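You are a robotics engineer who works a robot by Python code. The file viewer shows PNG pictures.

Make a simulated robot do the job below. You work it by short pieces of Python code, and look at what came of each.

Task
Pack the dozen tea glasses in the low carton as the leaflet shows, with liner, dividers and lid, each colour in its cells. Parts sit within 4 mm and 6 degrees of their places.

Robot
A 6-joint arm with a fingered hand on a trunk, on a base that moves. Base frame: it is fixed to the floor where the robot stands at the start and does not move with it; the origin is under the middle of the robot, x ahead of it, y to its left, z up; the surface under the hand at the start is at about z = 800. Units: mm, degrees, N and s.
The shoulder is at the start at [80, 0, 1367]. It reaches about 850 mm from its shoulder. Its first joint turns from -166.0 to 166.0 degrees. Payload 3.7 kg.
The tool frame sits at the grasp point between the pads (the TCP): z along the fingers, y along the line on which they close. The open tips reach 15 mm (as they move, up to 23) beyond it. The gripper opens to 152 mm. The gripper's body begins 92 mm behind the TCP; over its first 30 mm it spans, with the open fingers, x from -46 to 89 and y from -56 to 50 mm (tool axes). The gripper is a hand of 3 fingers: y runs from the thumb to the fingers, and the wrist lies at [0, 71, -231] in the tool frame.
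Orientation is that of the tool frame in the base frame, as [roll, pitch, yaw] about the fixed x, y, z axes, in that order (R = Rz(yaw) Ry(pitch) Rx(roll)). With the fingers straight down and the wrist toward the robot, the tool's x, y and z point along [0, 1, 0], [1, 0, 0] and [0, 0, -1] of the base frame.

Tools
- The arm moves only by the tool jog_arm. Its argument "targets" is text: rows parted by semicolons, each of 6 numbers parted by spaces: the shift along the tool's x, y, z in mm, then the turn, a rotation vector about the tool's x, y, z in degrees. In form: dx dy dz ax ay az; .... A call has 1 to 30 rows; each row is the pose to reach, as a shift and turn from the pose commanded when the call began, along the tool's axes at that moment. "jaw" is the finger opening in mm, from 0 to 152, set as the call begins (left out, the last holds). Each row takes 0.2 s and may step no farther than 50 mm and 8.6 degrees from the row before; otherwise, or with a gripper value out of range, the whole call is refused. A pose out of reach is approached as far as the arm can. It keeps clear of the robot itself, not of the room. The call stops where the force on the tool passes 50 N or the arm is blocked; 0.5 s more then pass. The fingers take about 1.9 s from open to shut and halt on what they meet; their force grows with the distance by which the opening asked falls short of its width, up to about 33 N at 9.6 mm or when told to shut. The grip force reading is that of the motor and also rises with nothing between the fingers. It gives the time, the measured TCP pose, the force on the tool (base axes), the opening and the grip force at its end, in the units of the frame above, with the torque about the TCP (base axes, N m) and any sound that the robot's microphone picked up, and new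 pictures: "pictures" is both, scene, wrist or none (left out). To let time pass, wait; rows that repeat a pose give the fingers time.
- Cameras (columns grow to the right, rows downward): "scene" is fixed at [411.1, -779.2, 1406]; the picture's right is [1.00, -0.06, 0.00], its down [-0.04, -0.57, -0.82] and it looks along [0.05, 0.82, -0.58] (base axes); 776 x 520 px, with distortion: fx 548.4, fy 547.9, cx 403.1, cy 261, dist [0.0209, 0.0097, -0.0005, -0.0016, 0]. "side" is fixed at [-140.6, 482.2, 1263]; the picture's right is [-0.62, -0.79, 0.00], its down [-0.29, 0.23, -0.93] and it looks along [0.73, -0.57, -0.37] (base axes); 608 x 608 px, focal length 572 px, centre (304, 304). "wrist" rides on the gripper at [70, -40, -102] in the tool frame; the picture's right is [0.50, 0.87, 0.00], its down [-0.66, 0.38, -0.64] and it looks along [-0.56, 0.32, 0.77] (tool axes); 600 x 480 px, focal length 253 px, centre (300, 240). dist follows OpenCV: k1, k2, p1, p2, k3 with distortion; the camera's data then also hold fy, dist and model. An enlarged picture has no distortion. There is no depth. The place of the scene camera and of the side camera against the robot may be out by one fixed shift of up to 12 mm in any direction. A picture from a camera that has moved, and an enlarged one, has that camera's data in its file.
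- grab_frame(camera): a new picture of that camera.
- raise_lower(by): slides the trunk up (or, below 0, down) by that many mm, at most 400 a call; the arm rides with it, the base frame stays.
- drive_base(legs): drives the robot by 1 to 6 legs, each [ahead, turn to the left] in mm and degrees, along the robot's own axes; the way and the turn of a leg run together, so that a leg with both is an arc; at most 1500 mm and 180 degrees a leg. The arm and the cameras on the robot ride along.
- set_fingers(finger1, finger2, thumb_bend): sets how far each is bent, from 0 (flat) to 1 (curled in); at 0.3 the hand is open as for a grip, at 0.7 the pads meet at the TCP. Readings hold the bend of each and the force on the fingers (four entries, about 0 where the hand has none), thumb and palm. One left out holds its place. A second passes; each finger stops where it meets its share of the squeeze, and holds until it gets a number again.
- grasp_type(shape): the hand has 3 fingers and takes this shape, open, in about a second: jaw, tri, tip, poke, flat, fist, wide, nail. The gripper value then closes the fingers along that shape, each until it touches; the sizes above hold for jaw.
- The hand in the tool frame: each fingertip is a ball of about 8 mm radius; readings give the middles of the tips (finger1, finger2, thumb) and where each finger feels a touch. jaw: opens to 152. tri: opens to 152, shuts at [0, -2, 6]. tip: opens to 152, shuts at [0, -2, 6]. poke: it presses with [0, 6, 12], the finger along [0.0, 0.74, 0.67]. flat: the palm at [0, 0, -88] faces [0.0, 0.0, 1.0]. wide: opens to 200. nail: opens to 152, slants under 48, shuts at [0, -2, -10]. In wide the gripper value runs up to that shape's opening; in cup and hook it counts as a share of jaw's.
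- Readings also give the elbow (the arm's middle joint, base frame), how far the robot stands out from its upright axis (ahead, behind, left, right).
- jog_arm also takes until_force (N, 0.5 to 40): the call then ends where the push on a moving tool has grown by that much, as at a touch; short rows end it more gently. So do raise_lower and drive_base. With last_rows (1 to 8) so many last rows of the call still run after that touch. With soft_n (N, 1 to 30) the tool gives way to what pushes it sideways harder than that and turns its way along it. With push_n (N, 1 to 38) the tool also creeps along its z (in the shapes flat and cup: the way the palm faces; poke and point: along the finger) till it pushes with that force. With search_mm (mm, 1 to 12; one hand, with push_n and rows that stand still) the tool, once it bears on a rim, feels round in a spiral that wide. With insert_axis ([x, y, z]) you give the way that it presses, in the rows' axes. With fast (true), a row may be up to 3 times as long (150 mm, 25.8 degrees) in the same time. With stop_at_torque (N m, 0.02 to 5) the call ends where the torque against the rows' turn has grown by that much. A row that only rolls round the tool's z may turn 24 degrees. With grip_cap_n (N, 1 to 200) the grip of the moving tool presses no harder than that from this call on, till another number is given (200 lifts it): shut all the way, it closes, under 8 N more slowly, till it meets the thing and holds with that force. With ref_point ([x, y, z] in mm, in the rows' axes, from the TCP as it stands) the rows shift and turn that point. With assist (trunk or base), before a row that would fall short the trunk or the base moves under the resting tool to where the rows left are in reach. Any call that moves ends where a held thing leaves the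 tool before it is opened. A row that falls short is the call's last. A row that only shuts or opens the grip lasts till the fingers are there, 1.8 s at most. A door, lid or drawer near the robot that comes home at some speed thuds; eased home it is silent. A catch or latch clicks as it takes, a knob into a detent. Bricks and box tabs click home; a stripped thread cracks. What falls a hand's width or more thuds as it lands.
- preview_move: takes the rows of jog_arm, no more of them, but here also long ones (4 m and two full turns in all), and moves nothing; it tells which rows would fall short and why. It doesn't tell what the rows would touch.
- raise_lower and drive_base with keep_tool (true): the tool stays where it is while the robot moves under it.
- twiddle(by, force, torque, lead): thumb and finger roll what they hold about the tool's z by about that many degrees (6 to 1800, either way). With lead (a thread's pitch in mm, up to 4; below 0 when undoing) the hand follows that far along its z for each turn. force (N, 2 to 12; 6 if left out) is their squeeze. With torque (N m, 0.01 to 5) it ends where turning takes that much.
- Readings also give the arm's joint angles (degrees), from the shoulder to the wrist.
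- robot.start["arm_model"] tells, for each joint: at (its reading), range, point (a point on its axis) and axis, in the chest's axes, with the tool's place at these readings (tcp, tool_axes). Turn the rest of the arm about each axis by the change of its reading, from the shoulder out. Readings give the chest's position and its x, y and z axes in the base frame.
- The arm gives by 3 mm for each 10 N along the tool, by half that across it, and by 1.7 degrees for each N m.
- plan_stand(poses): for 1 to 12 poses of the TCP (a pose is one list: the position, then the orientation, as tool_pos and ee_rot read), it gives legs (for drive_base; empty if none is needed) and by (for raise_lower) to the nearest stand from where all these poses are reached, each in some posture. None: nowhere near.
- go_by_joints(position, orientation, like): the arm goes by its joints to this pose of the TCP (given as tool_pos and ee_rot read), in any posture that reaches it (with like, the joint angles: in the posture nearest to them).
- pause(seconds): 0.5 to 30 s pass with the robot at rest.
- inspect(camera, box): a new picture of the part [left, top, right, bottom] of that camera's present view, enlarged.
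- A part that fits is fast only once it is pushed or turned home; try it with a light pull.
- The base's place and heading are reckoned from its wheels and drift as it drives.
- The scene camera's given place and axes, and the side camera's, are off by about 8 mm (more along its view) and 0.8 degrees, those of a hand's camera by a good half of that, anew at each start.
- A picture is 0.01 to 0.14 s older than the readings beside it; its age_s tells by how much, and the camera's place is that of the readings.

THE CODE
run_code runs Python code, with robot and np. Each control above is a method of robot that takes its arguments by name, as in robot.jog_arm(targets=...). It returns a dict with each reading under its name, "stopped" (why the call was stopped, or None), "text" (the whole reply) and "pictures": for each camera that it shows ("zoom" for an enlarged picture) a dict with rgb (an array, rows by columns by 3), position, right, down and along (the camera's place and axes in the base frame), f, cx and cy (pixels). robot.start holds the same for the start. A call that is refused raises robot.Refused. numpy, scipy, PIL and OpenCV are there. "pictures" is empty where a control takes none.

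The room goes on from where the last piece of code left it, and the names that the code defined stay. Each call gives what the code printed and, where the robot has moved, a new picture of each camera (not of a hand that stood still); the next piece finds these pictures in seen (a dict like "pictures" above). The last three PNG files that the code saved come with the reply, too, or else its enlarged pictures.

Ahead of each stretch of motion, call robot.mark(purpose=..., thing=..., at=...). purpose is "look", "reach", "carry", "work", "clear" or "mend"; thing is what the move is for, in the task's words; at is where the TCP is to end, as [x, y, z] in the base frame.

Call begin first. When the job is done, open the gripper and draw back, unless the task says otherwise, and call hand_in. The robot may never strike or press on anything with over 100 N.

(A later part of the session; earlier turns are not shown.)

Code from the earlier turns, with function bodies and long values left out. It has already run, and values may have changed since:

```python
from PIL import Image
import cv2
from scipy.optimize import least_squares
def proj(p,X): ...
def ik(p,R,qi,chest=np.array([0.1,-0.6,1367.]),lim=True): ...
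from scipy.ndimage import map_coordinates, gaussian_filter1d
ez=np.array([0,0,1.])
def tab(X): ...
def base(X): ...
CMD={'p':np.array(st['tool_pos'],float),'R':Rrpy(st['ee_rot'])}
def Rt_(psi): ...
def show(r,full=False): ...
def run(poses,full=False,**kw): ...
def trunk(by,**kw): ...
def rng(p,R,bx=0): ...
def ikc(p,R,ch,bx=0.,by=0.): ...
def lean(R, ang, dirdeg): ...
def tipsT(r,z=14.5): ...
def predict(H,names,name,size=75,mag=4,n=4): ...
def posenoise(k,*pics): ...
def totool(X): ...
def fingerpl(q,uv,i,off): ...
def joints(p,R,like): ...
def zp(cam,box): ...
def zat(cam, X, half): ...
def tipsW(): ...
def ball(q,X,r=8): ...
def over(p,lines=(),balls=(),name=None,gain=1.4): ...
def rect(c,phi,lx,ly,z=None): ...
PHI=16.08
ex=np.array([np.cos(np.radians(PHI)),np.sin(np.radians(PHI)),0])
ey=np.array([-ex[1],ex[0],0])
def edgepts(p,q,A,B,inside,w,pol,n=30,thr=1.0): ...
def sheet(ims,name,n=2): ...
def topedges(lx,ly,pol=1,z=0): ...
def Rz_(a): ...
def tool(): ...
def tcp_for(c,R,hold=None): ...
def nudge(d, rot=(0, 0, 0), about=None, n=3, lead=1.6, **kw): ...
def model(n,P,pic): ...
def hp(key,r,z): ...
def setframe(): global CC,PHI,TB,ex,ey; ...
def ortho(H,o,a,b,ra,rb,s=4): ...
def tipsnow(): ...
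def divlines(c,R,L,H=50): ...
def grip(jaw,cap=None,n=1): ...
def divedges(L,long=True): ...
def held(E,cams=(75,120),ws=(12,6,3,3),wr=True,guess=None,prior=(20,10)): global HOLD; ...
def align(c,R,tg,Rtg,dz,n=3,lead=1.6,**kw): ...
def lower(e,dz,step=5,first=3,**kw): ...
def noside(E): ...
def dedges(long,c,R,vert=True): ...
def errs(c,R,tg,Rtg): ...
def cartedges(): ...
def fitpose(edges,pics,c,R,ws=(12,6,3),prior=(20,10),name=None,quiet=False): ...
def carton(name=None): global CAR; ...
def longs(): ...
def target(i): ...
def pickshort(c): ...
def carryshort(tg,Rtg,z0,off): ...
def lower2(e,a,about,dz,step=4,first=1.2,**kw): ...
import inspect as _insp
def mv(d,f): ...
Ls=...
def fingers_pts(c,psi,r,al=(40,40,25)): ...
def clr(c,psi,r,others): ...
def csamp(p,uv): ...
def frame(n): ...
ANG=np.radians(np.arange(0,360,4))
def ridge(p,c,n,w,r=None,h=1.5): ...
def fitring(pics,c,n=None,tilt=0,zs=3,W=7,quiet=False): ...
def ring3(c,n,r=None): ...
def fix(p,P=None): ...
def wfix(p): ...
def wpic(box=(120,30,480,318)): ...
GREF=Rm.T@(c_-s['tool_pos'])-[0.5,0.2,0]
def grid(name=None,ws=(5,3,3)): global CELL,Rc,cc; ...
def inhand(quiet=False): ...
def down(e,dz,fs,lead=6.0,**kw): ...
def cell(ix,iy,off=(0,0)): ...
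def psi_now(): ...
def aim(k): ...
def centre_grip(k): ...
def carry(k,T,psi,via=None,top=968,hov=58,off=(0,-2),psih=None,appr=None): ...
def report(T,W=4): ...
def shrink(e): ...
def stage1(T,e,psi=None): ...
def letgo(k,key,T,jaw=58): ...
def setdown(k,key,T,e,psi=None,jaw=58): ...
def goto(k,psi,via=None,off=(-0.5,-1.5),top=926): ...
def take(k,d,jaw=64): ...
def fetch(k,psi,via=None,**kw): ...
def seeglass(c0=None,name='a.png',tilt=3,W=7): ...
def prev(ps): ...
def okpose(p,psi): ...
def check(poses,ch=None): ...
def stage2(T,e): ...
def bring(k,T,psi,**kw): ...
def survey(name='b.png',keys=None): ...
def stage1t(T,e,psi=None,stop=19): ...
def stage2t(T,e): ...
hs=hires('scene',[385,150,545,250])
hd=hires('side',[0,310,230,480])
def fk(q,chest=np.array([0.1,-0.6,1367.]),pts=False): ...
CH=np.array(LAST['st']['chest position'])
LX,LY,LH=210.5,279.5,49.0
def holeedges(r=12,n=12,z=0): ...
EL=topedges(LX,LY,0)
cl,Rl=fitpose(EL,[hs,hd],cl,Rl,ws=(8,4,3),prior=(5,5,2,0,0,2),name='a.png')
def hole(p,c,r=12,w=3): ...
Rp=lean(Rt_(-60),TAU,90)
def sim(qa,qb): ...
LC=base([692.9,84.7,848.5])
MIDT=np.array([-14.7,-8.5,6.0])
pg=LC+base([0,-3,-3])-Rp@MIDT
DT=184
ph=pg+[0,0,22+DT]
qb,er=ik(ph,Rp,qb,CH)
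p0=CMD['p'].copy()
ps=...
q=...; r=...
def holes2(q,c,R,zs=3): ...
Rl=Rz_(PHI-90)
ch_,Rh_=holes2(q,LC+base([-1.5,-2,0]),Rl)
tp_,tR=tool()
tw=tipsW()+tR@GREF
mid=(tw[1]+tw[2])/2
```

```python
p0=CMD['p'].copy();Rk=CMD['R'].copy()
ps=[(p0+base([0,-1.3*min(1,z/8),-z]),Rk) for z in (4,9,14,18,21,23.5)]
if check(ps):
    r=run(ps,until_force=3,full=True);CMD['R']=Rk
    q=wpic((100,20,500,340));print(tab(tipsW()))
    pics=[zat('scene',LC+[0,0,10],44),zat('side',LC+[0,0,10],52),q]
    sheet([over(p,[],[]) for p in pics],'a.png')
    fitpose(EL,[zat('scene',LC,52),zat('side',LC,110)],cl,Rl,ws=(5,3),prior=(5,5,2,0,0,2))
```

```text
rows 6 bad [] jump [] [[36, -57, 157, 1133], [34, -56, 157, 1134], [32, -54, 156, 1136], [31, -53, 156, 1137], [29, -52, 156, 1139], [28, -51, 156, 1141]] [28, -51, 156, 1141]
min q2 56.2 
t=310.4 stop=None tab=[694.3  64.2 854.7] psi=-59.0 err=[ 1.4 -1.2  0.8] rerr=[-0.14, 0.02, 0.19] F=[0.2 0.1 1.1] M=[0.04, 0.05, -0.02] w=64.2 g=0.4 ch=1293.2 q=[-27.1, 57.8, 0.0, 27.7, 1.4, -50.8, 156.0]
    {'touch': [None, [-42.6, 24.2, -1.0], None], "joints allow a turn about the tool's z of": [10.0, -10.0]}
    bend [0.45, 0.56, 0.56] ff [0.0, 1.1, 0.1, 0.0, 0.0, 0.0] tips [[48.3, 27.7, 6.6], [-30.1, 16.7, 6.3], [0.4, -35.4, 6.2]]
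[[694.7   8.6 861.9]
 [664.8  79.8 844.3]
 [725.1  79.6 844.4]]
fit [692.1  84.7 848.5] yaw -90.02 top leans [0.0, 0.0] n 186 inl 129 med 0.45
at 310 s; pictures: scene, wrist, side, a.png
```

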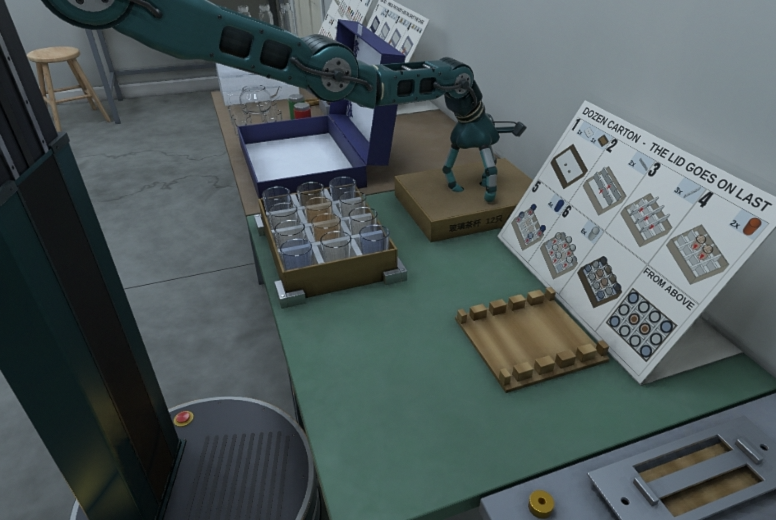

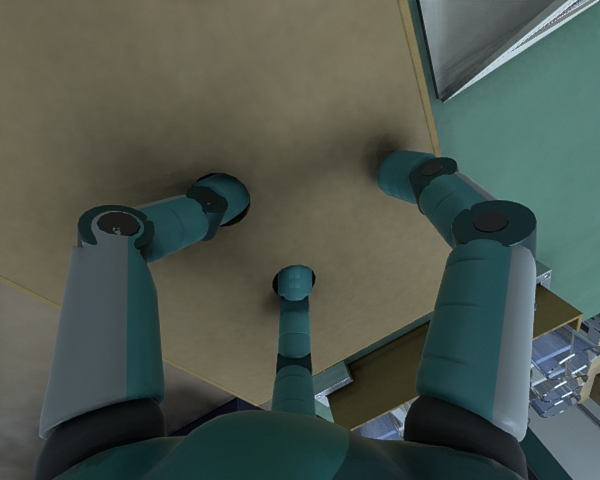

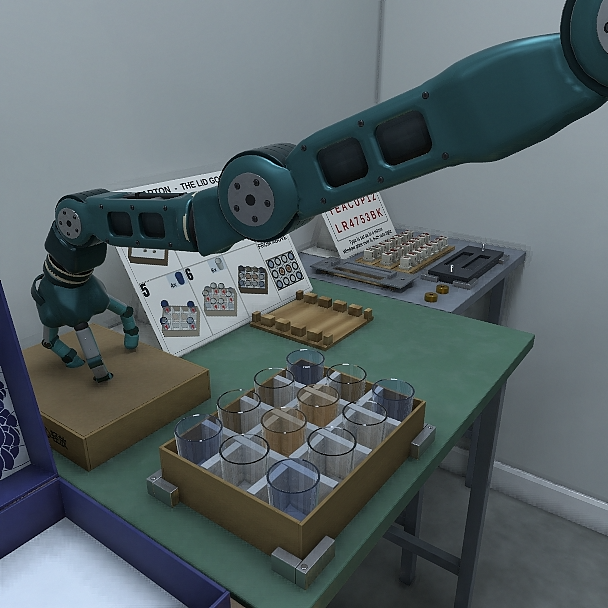

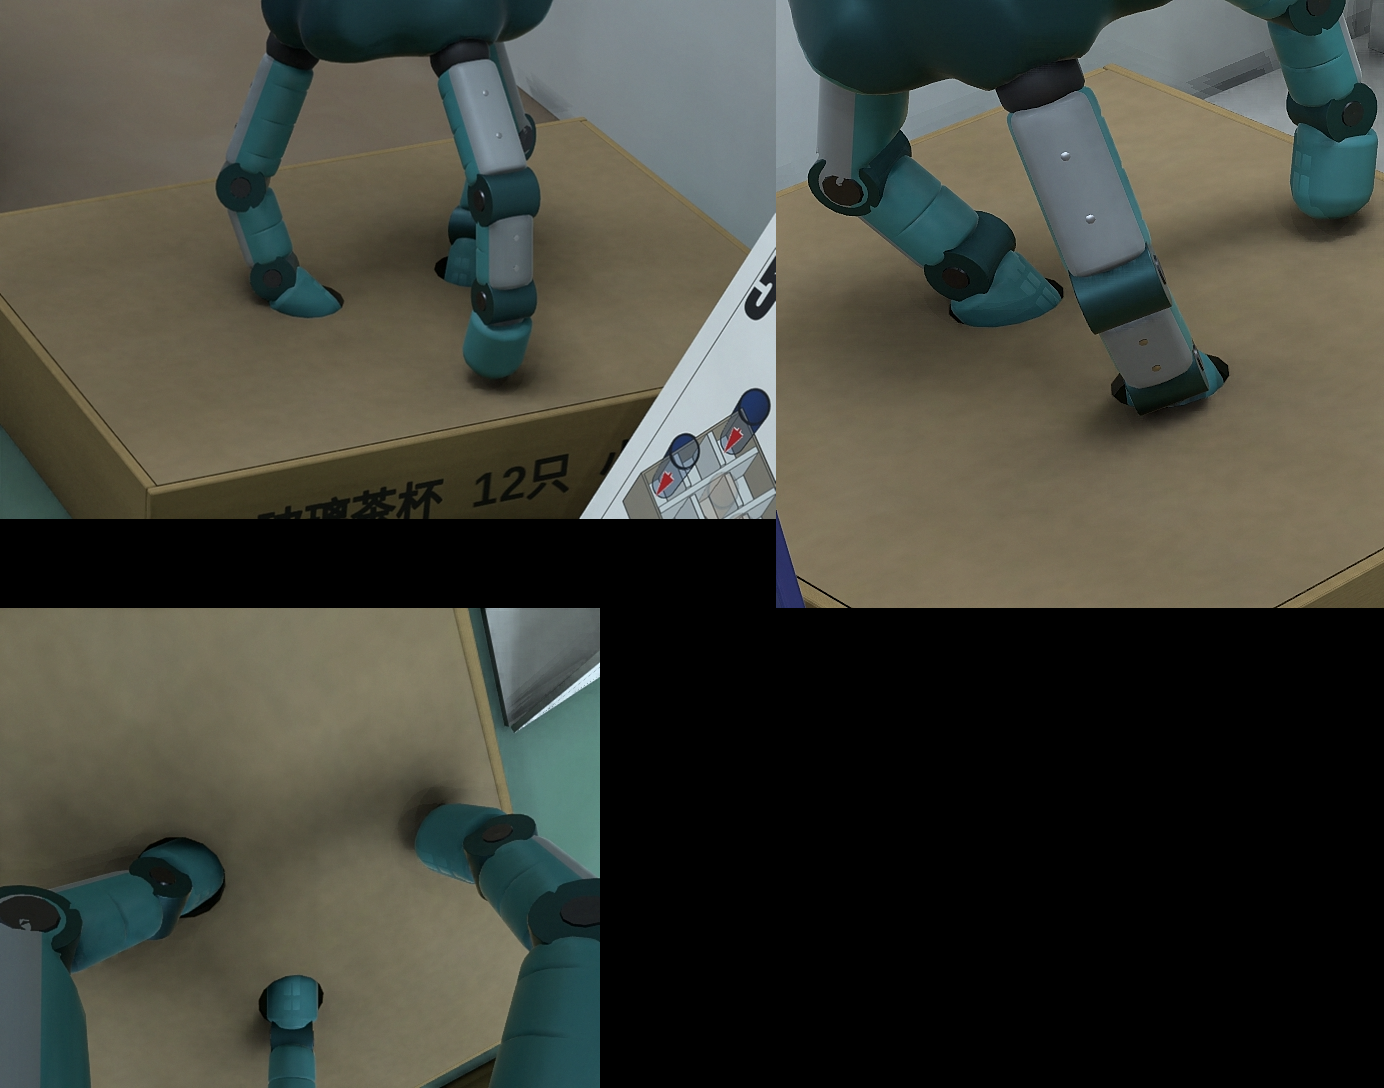

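```python
r=show(robot.set_fingers(finger2=0.62,thumb_bend=0.62),True)
print(tab(tipsW()));q=wpic((100,20,500,340))
pics=[zat('scene',LC+[0,0,10],44),zat('side',LC+[0,0,10],52),q]
sheet([over(p,[],[]) for p in pics],'a.png')
cl2,Rl2=fitpose(EL,[zat('scene',LC,52),zat('side',LC,110)],cl+base([0,-3,0]),Rl,ws=(12,6,3),prior=(8,8,2,1,1,3),name='b.png')
```

```text
t=311.6 stop=None tab=[692.2  63.1 853.5] psi=-59.1 err=[-0.6 -2.2 -0.4] rerr=[0.26, 0.15, 0.11] F=[ 0.5 -1.   0.6] M=[0.09, 0.18, 0.12] w=55.4 g=5.8 ch=1293.2 q=[-27.1, 57.9, 0.0, 27.5, 1.7, -50.9, 155.8]
    {'mean force': [0.2, 0.0, 0.95], 'touch': [None, [-49.5, 24.7, -2.9], [-1.1, -17.2, 5.8]]}
    bend [0.45, 0.54, 0.63] ff [0.1, 7.6, 0.1, 0.0, 3.7, 0.0] tips [[48.3, 27.7, 6.6], [-33.5, 19.1, 7.7], [-0.1, -24.5, 7.4]]
[[692.5   7.5 860.3]
 [658.9  80.2 841.5]
 [713.4  73.4 843.3]]
fit [688.5  81.3 848. ] yaw -94.17 top leans [0.44, 0.39] n 189 inl 131 med 0.68
at 312 s; pictures: scene, wrist, side, a.png, b.png
```

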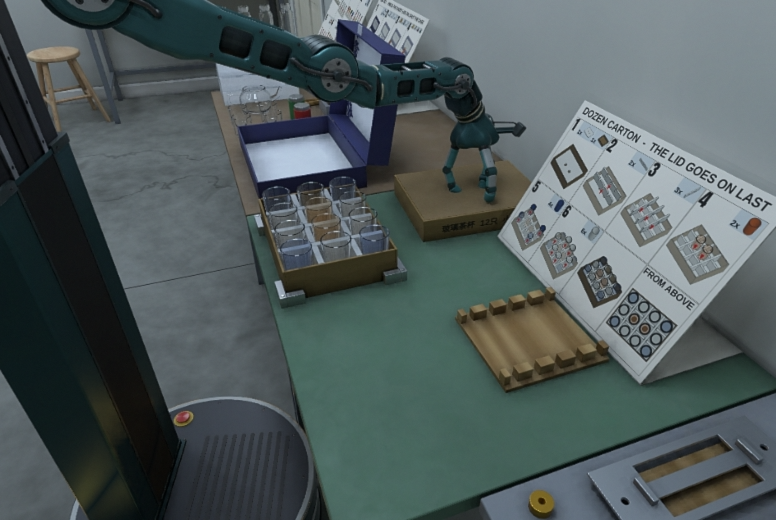

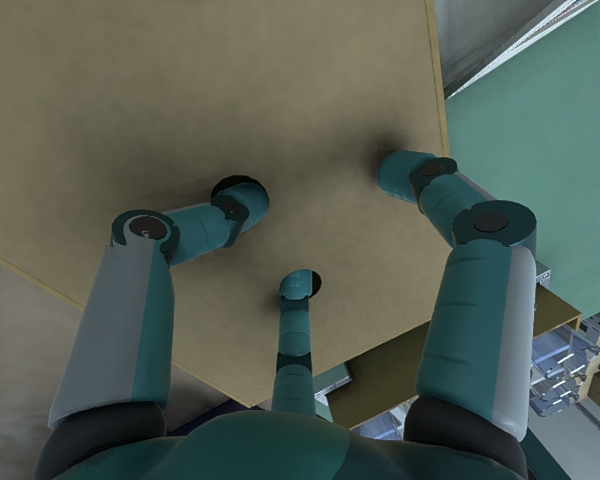

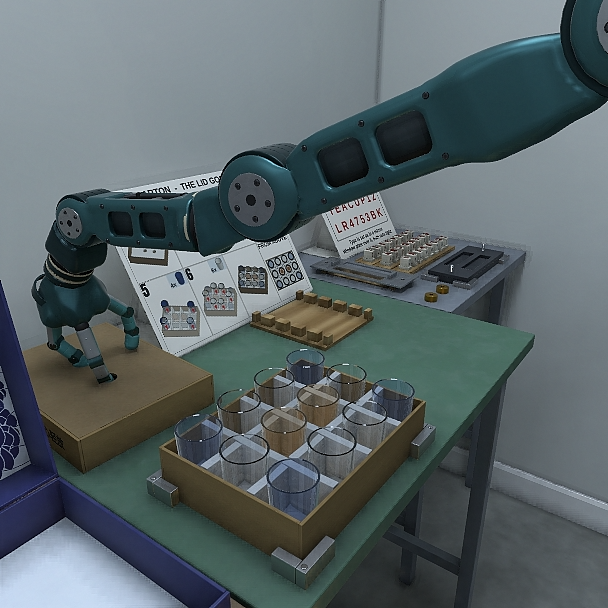

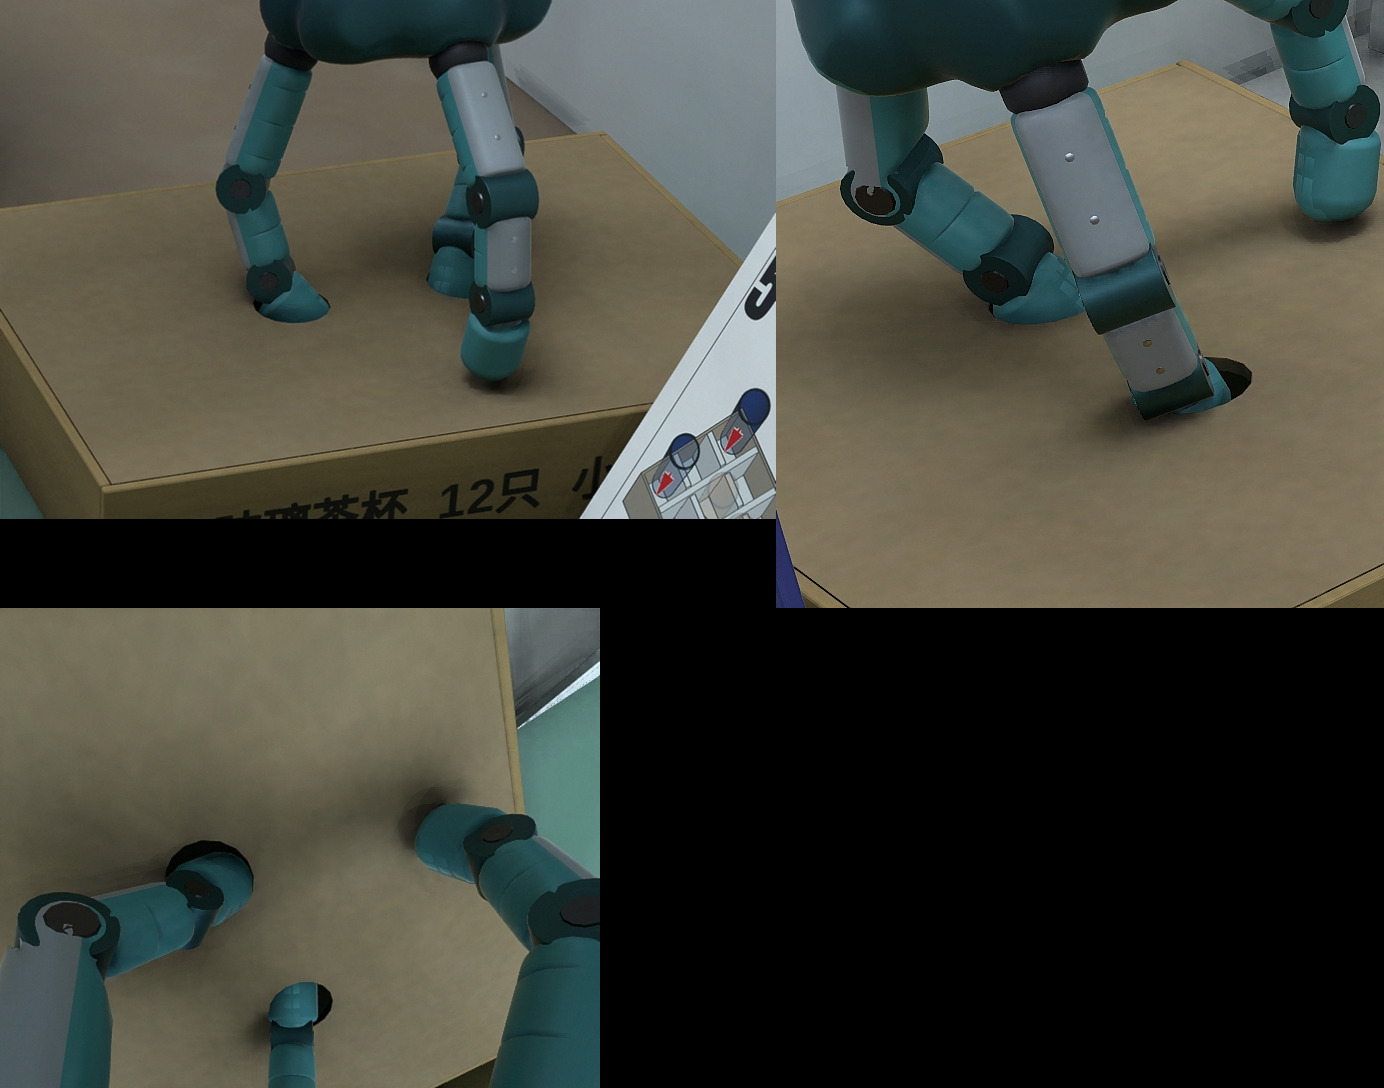

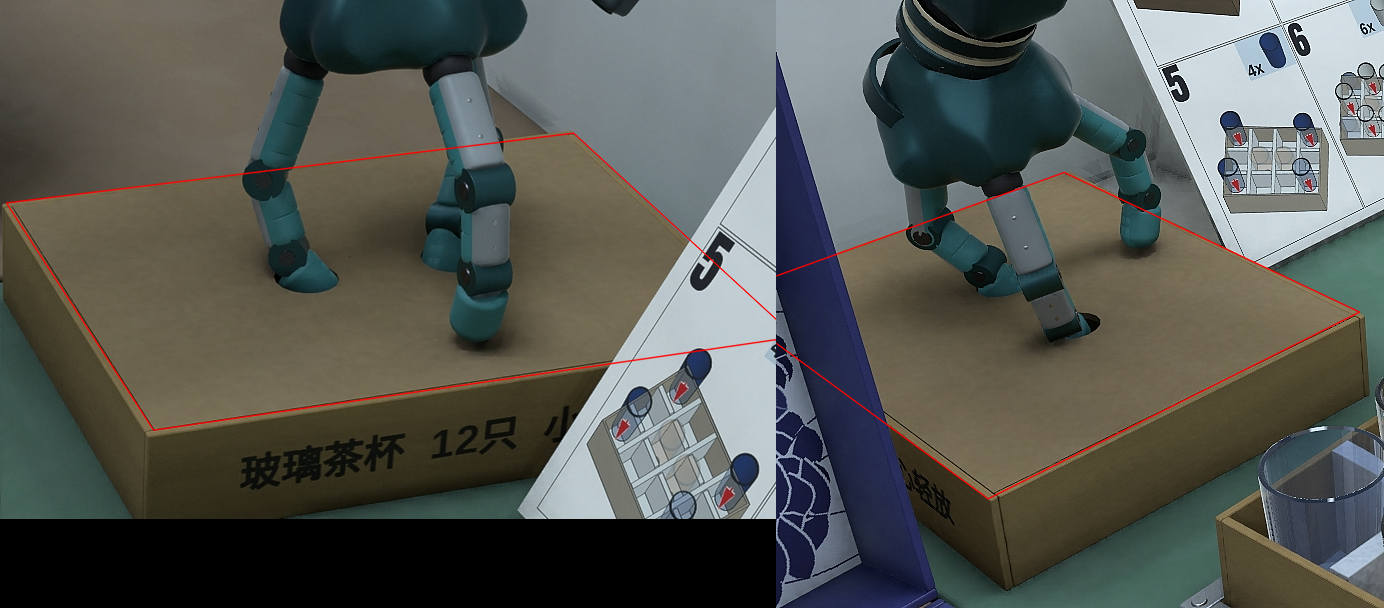

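```python
robot.mark(purpose='mend',thing='lid',at=[float(v) for v in CMD['p']+base([-2,0,2.5])])
r=show(robot.set_fingers(finger2=0.555,thumb_bend=0.57),True)
r=nudge([-2,-0.3,2.3],n=1,full=True)
print(tab(tipsW()));q=wpic((100,20,500,340))
ch_,Rh_=holes2(q,LC+base([-4.5,-6,1.4]),Rz_(-4)@Rl)
tp_,tR=tool();tw=tipsW()+tR@GREF;print(tab(tw),tab(np.array([ch_+Rh_@[0,s_*33.9,0] for s_ in(-1,1)])))
pics=[zat('scene',LC+[0,0,10],44),zat('side',LC+[0,0,10],52),q]
sheet([over(pics[0]),over(pics[1]),over(q,[ring3(ch_+Rh_@[0,s_*33.9,0],ez,13) for s_ in(-1,1)],tw)],'a.png')
cl2,Rl2=fitpose(EL,[zat('scene',LC,52),zat('side',LC,110)],cl2,Rl2,ws=(12,6,3),prior=(8,8,2,1,1,3))
```

```text
t=312.9 stop=None tab=[693.3  65.1 853.9] psi=-59.3 err=[ 0.4 -0.3 -0. ] rerr=[0.05, -0.09, -0.07] F=[-0.1 -0.6  1.5] M=[0.01, 0.02, -0.07] w=68.4 g=1.0 ch=1293.2 q=[-27.2, 57.7, 0.0, 28.0, 1.4, -50.8, 156.1]
    {'mean force': [-0.03, -0.45, 0.51], 'touch': [None, [-23.7, 17.4, 5.8], [-4.5, -51.5, -2.2]]}
    bend [0.45, 0.57, 0.54] ff [0.1, 1.3, 0.0, 0.1, 1.1, 0.0] tips [[48.3, 27.7, 6.6], [-28.4, 17.8, 6.1], [0.4, -40.6, 6.9]]
t=313.6 stop=stopped in row 1: the held thing left the tool; the commanded pose is now the measured one tab=[693.5  64.7 854.1] psi=-59.1 err=[0. 0. 0.] rerr=[0.0, 0.0, 0.0] F=[-0.  -0.4 -0.1] M=[-0.01, 0.03, 0.01] w=65.3 g=0.6 ch=1293.2 q=[-27.1, 57.9, 0.0, 27.5, 1.5, -50.8, 156.0]
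    {"joints allow a turn about the tool's z of": [10.0, -10.0], 'stopped in row 1': 'the held thing left the tool; the commanded pose is now the measured one'}
    bend [0.45, 0.54, 0.55] ff [0.0, 0.0, 0.0, 0.0, 0.0, 0.0] tips [[48.3, 27.7, 6.6], [-34.1, 20.3, 5.9], [0.1, -36.4, 6.2]]
time: 313.6
tool_pos: [648.2, 255.0, 854.1]
ee_rot: [172.9, -12.1, -43.0]
force: [0.1, -0.4, -0.1]
wrist_torque: [-0.02, 0.03, 0.01]
width: 65.3
gripper_force: 0.6
shape: fingers
bend: [0.45, 0.54, 0.55]
finger forces: [0.0, 0.0, 0.0, 0.0, 0.0, 0.0]
fingertips: [[48.3, 27.7, 6.6], [-34.1, 20.3, 5.9], [0.1, -36.4, 6.2]]
joint angles: [-27.1, 57.9, 0.0, 27.5, 1.5, -50.8, 156.0]
elbow: [353.3, 139.5,
[[693.8   9.1 861.2]
 [658.9  82.1 843.7]
 [725.1  80.9 843.7]]
holes [688.8  83.5 851.8] dyaw 0.07 [25, 44] 0.16
[[692.    8.1 862. ]
 [657.1  81.  844.5]
 [723.3  79.8 844.6]] [[655.   85.8 851.8]
 [722.6  81.1 851.8]]
fit [688.9  85.7 848.9] yaw -93.04 top leans [-0.07, 0.34] n 189 inl 155 med 0.22
at 314 s; pictures: scene, wrist, side, a.png
```

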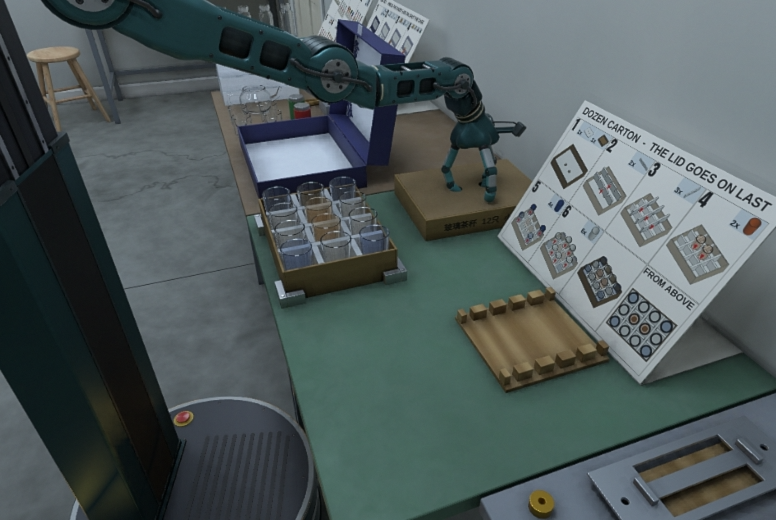

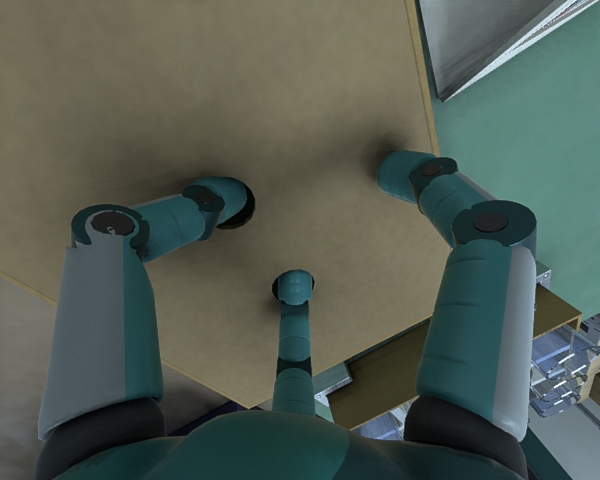

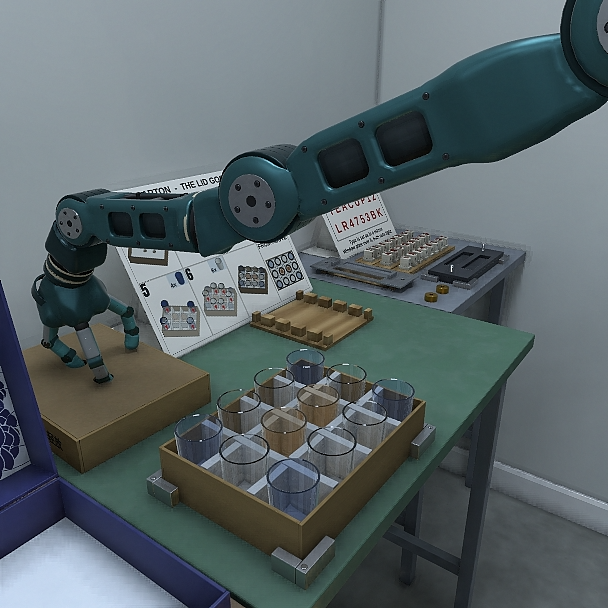

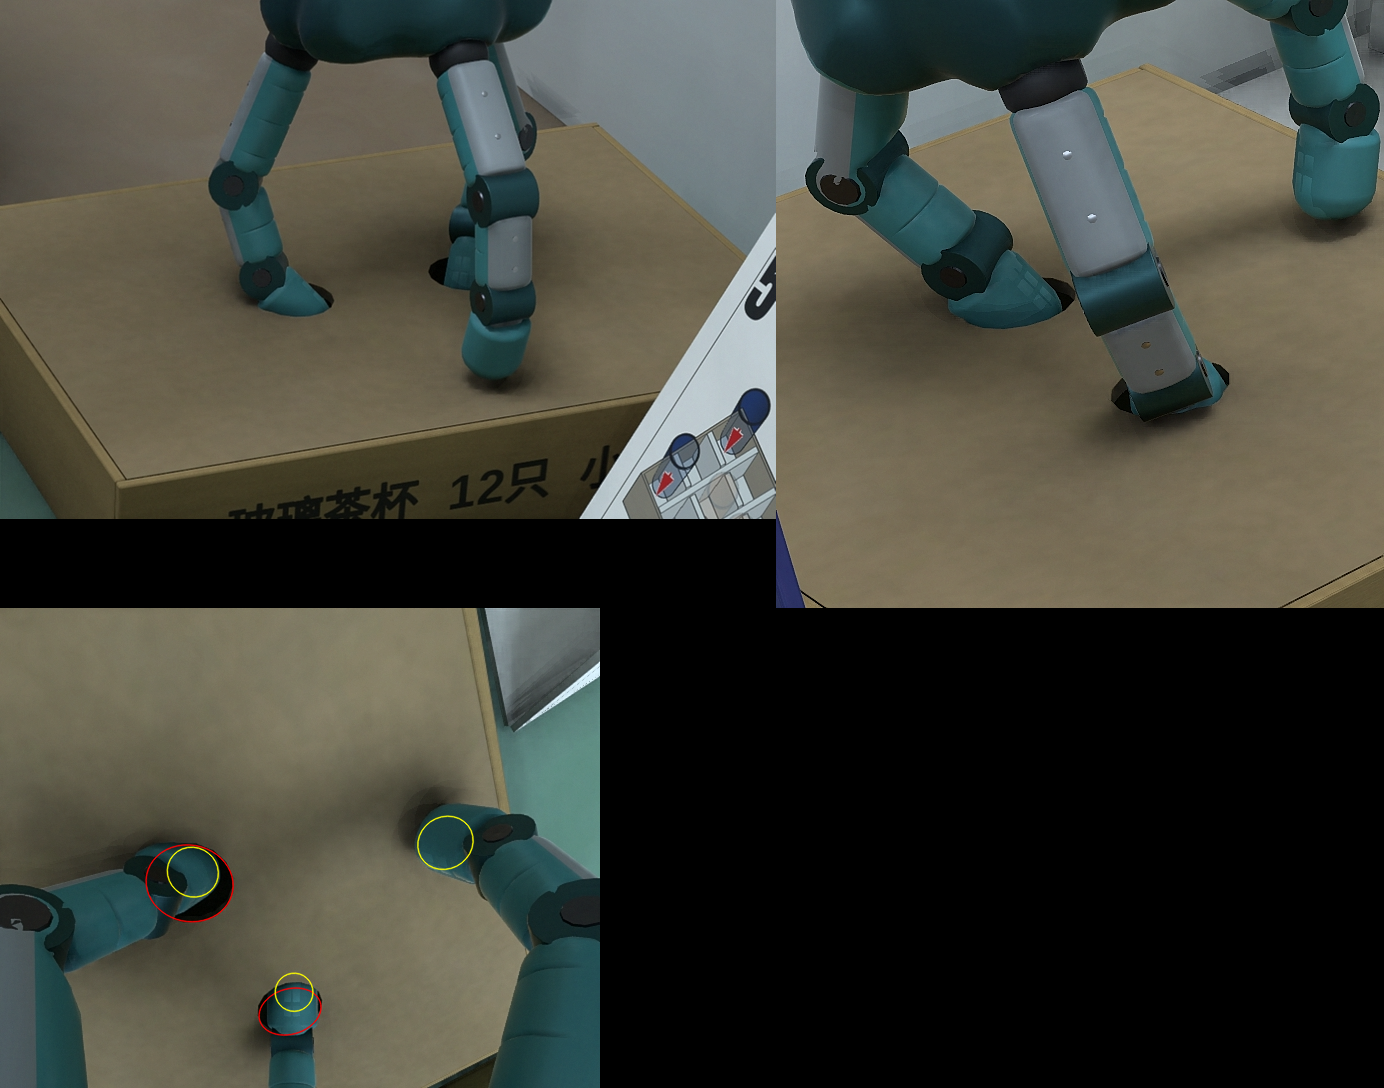

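```python
CMD['R']=Rk
r=nudge([-1.5,2,2.6],n=1,full=True)
if not r['stopped'] and max(r['finger forces'])<0.5:
    r=show(robot.set_fingers(finger2=0.62,thumb_bend=0.62),True)
print(tab(tipsW()));q=wpic((100,20,500,340))
pics=[zat('scene',LC+[0,0,10],44),zat('side',LC+[0,0,10],52),q]
sheet([over(p) for p in pics],'a.png')
cl2,Rl2=fitpose(EL,[zat('scene',LC,52),zat('side',LC,110)],cl2+base([1,-3,0]),Rl2,ws=(14,6,3),prior=(8,8,2,1,1,3),name='b.png')
```

```text
t=314.3 stop=None tab=[690.1  66.9 856.5] psi=-59.2 err=[-1.9  0.1 -0.2] rerr=[-0.04, -0.14, 0.03] F=[ 0.7 -0.3  0.2] M=[-0.01, -0.02, 0.02] w=65.3 g=0.1 ch=1293.2 q=[-27.4, 56.0, 0.0, 32.3, 1.2, -53.5, 156.3]
    {"joints allow a turn about the tool's z of": [10.0, -10.0]}
    bend [0.45, 0.55, 0.55] ff [0.0, 0.0, 0.0, 0.1, 0.0, 0.0] tips [[48.3, 27.7, 6.6], [-32.7, 17.7, 5.9], [0.1, -36.4, 6.2]]
t=315.6 stop=None tab=[690.2  66.4 856.3] psi=-59.1 err=[-1.9 -0.3 -0.4] rerr=[-0.0, -0.01, 0.11] F=[0.1 0.4 1.2] M=[-0.01, 0.02, 0.01] w=55.5 g=5.6 ch=1293.2 q=[-27.3, 56.1, 0.0, 32.1, 1.3, -53.5, 156.3]
    {'mean force': [0.14, 0.03, -0.13], 'touch': [None, [-26.5, 14.4, 6.5], [-3.1, -18.4, 6.3]]}
    bend [0.45, 0.55, 0.62] ff [0.0, 5.1, 0.0, 0.1, 5.3, 0.0] tips [[48.3, 27.7, 6.6], [-30.4, 18.1, 8.2], [0.7, -23.1, 6.5]]
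[[690.4  10.8 863.4]
 [659.3  81.2 844.2]
 [710.5  75.5 847.3]]
fit [688.   81.2 848.4] yaw -94.98 top leans [0.29, 0.36] n 193 inl 121 med 0.61
at 316 s; pictures: scene, wrist, side, a.png, b.png
```

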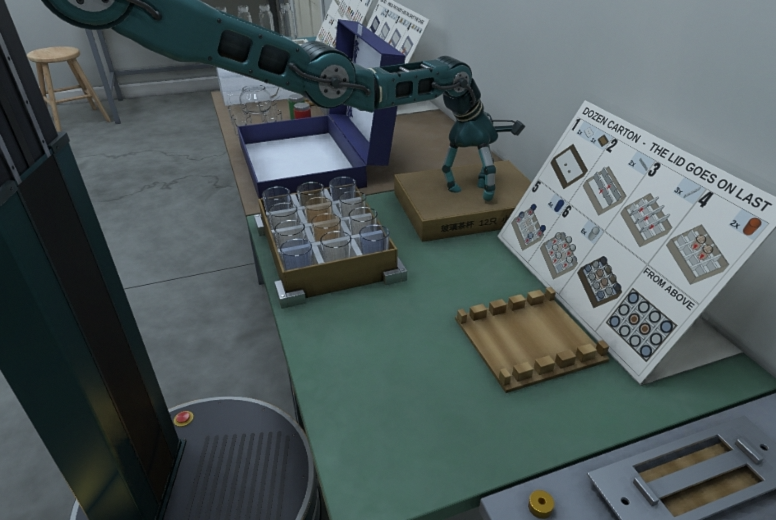

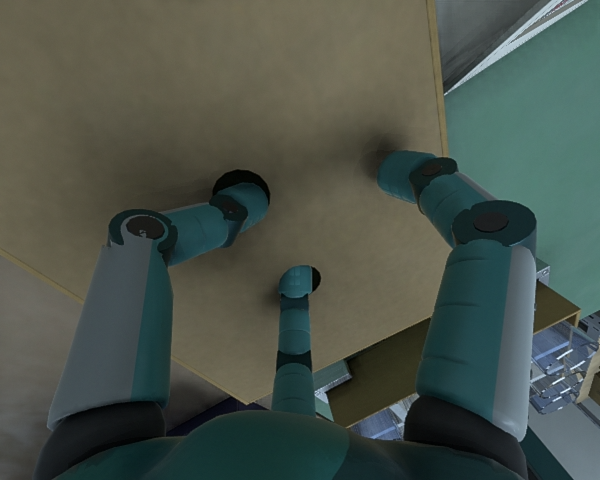

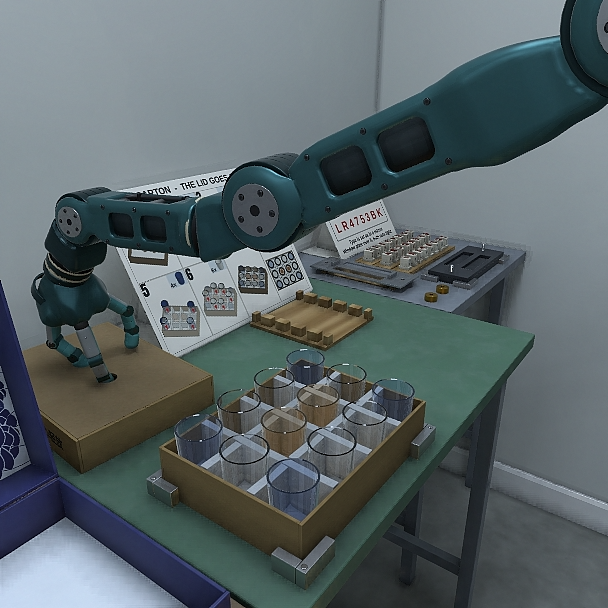

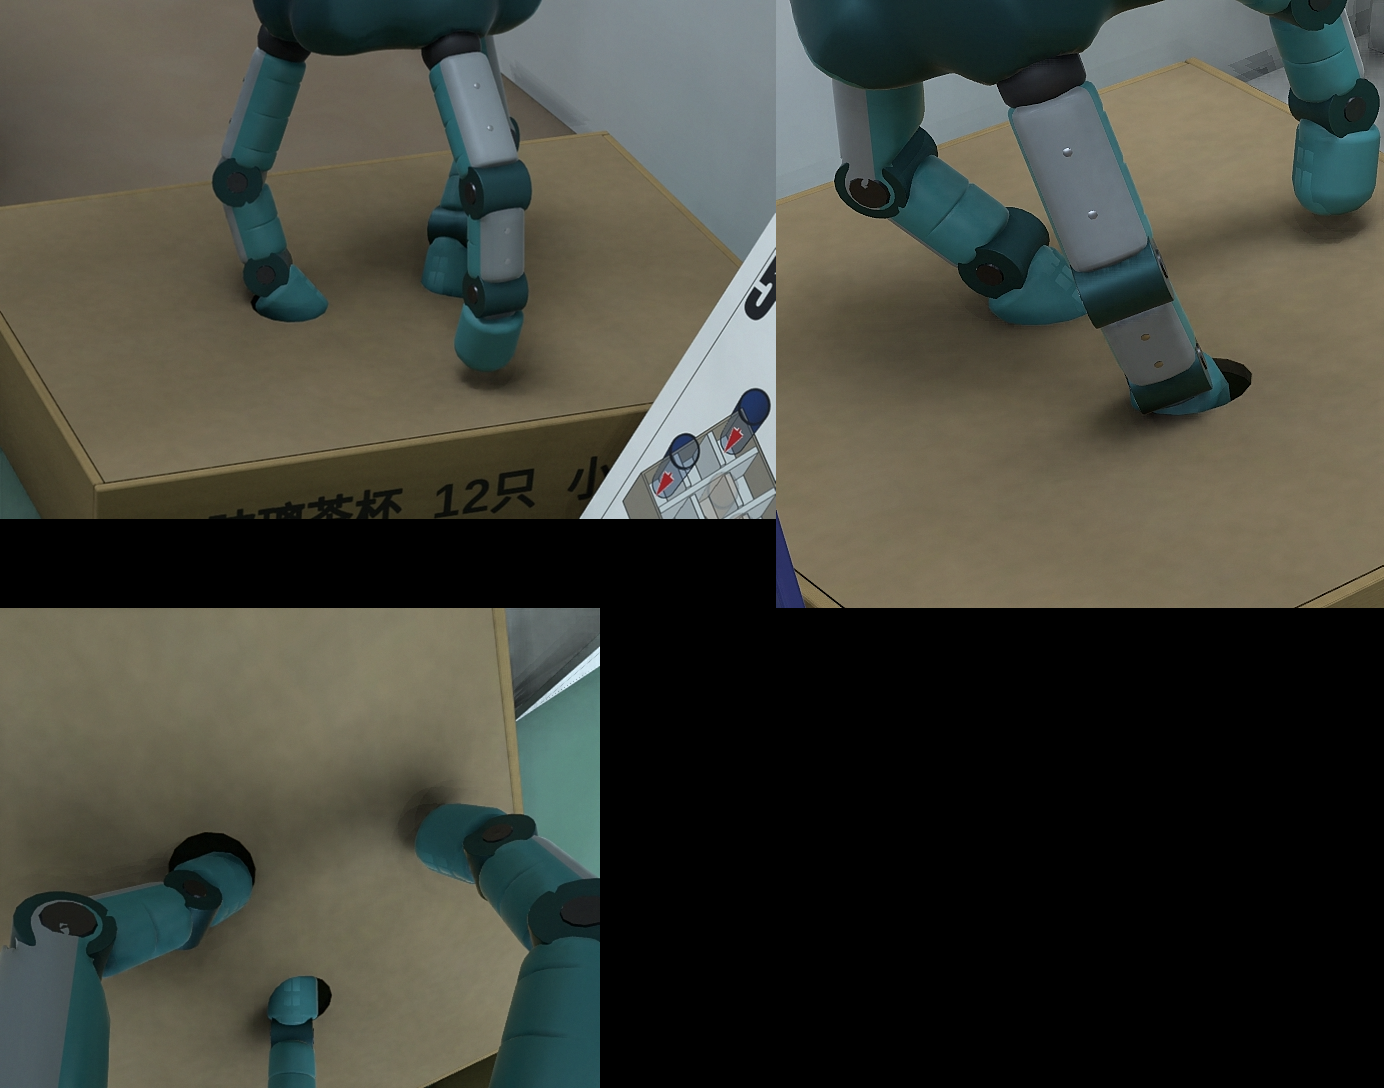

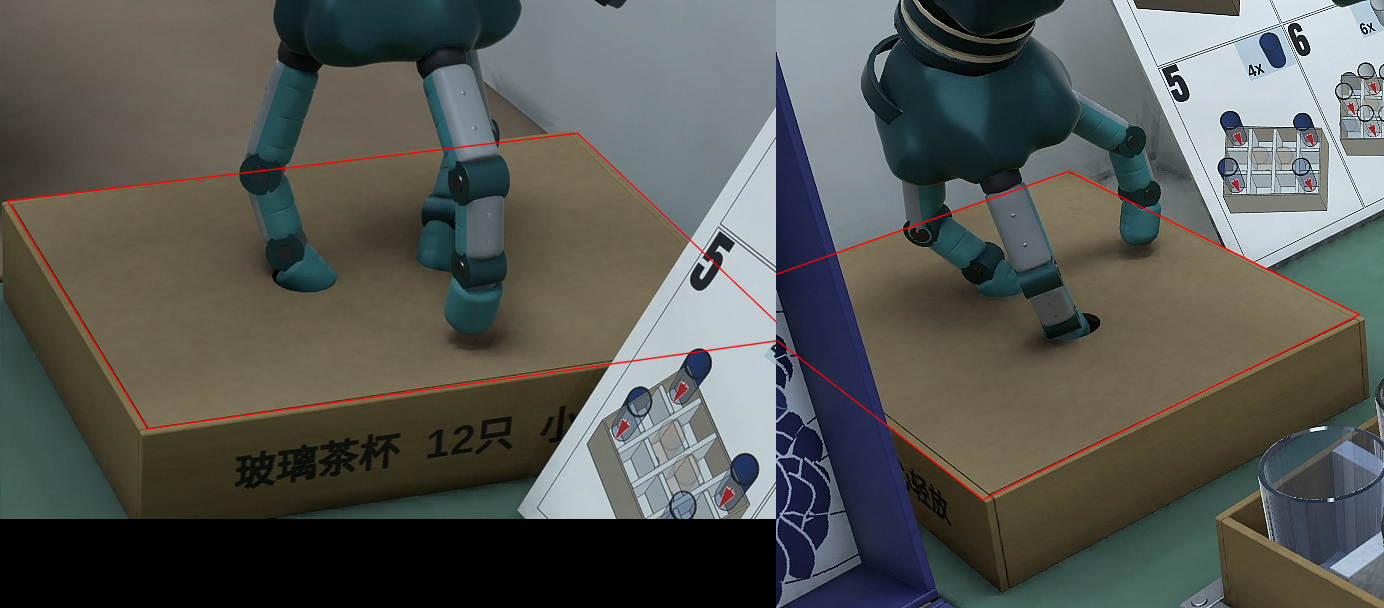

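```python
def prof(p,A,B,dirv,lo=-6,hi=6,t0=0.1,t1=0.9):
    q=fix(p);t=np.linspace(t0,t1,60)[:,None,None];s=np.arange(lo,hi,0.1)
    X=A+(B-A)*t+dirv*s[None,:,None];I=csamp(p,proj(q,X)).mean(0).mean(-1);return s,I
import matplotlib;matplotlib.use('Agg');import matplotlib.pyplot as plt
fig,ax=plt.subplots(3,4,figsize=(16,10));ax=ax.ravel();hx,hy=LY/2,LX/2
def P_(x,y,z): return LC+base([x,y,z])
Ls=[(hs,'S top -x',P_(-hx,-hy,0),P_(-hx,hy,0),-ex,.1,.9),(hs,'S top -y',P_(-hx,-hy,0),P_(hx,-hy,0),-ey,.1,.55),(hs,'S top +y',P_(-hx,hy,0),P_(hx,hy,0),ey,.1,.9),(hs,'S top +x',P_(hx,-hy,0),P_(hx,hy,0),ex,.45,.9),
(hd,'D top -x',P_(-hx,-hy,0),P_(-hx,hy,0),-ex,.2,.9),(hd,'D top +y',P_(-hx,hy,0),P_(hx,hy,0),ey,.03,.25),(hd,'D top +x',P_(hx,-hy,0),P_(hx,hy,0),ex,.05,.55),(hd,'D top -y',P_(-hx,-hy,0),P_(hx,-hy,0),-ey,.1,.9),
(hs,'S bot -x',P_(-hx,-hy,-48.7),P_(-hx,hy,-48.7),-ex,.1,.9),(hs,'S bot -y',P_(-hx,-hy,-48.7),P_(hx,-hy,-48.7),-ey,.1,.5),(hd,'D bot -x',P_(-hx,-hy,-48.7),P_(-hx,hy,-48.7),-ex,.3,.9),(hd,'D bot +y',P_(-hx,hy,-48.7),P_(hx,hy,-48.7),ey,.03,.2)]
for a_,(p,nm,A,B,dv,t0,t1) in zip(ax,Ls):
    s,I=prof(p,A,B,dv,t0=t0,t1=t1);a_.plot(s,I);a_.set_title(nm);a_.grid()
plt.tight_layout();plt.savefig('a.png',dpi=80);plt.close()
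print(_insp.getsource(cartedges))
```

```text
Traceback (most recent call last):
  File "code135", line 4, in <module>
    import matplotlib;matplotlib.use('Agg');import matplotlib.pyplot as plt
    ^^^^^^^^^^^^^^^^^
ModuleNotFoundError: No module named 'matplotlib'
at 316 s; pictures: none, as the robot has not moved
```

```python
hx,hy=LY/2,LX/2
def P_(x,y,z): return LC+base([x,y,z])
Ls=[(hs,'S top -x',P_(-hx,-hy,0),P_(-hx,hy,0),-ex,.1,.9),(hs,'S top -y',P_(-hx,-hy,0),P_(hx,-hy,0),-ey,.1,.55),(hs,'S top +y',P_(-hx,hy,0),P_(hx,hy,0),ey,.1,.9),(hs,'S top +x',P_(hx,-hy,0),P_(hx,hy,0),ex,.45,.9),
(hd,'D top -x',P_(-hx,-hy,0),P_(-hx,hy,0),-ex,.2,.9),(hd,'D top +y',P_(-hx,hy,0),P_(hx,hy,0),ey,.03,.25),(hd,'D top +x',P_(hx,-hy,0),P_(hx,hy,0),ex,.05,.55),(hd,'D top -y',P_(-hx,-hy,0),P_(hx,-hy,0),-ey,.1,.9),
(hs,'S bot -x',P_(-hx,-hy,-48.7),P_(-hx,hy,-48.7),-ex,.1,.9),(hs,'S bot -y',P_(-hx,-hy,-48.7),P_(hx,-hy,-48.7),-ey,.1,.5),(hd,'D bot -x',P_(-hx,-hy,-48.7),P_(-hx,hy,-48.7),-ex,.3,.9),(hd,'D bot +y',P_(-hx,hy,-48.7),P_(hx,hy,-48.7),ey,.03,.2)]
ims=[]
for p,nm,A,B,dv,t0,t1 in Ls:
    s,I=prof(p,A,B,dv,-7,7,t0=t0,t1=t1);im=np.full((220,340,3),255,np.uint8)
    for k_ in range(-7,8): cv2.line(im,(170+k_*24,20),(170+k_*24,219),(200,200,200) if k_ else (255,0,0),1)
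    y=210-(I-I.min())/(np.ptp(I)+1e-6)*180;cv2.polylines(im,[np.stack([170+s*24,y],1).astype(np.int32)],False,(0,0,200),2)
    cv2.putText(im,f'{nm} {I.min():.0f}-{I.max():.0f}',(5,14),0,0.5,(0,0,0));ims.append(im)
sheet(ims,'a.png',4)
```

```text
at 316 s; pictures: a.png
```

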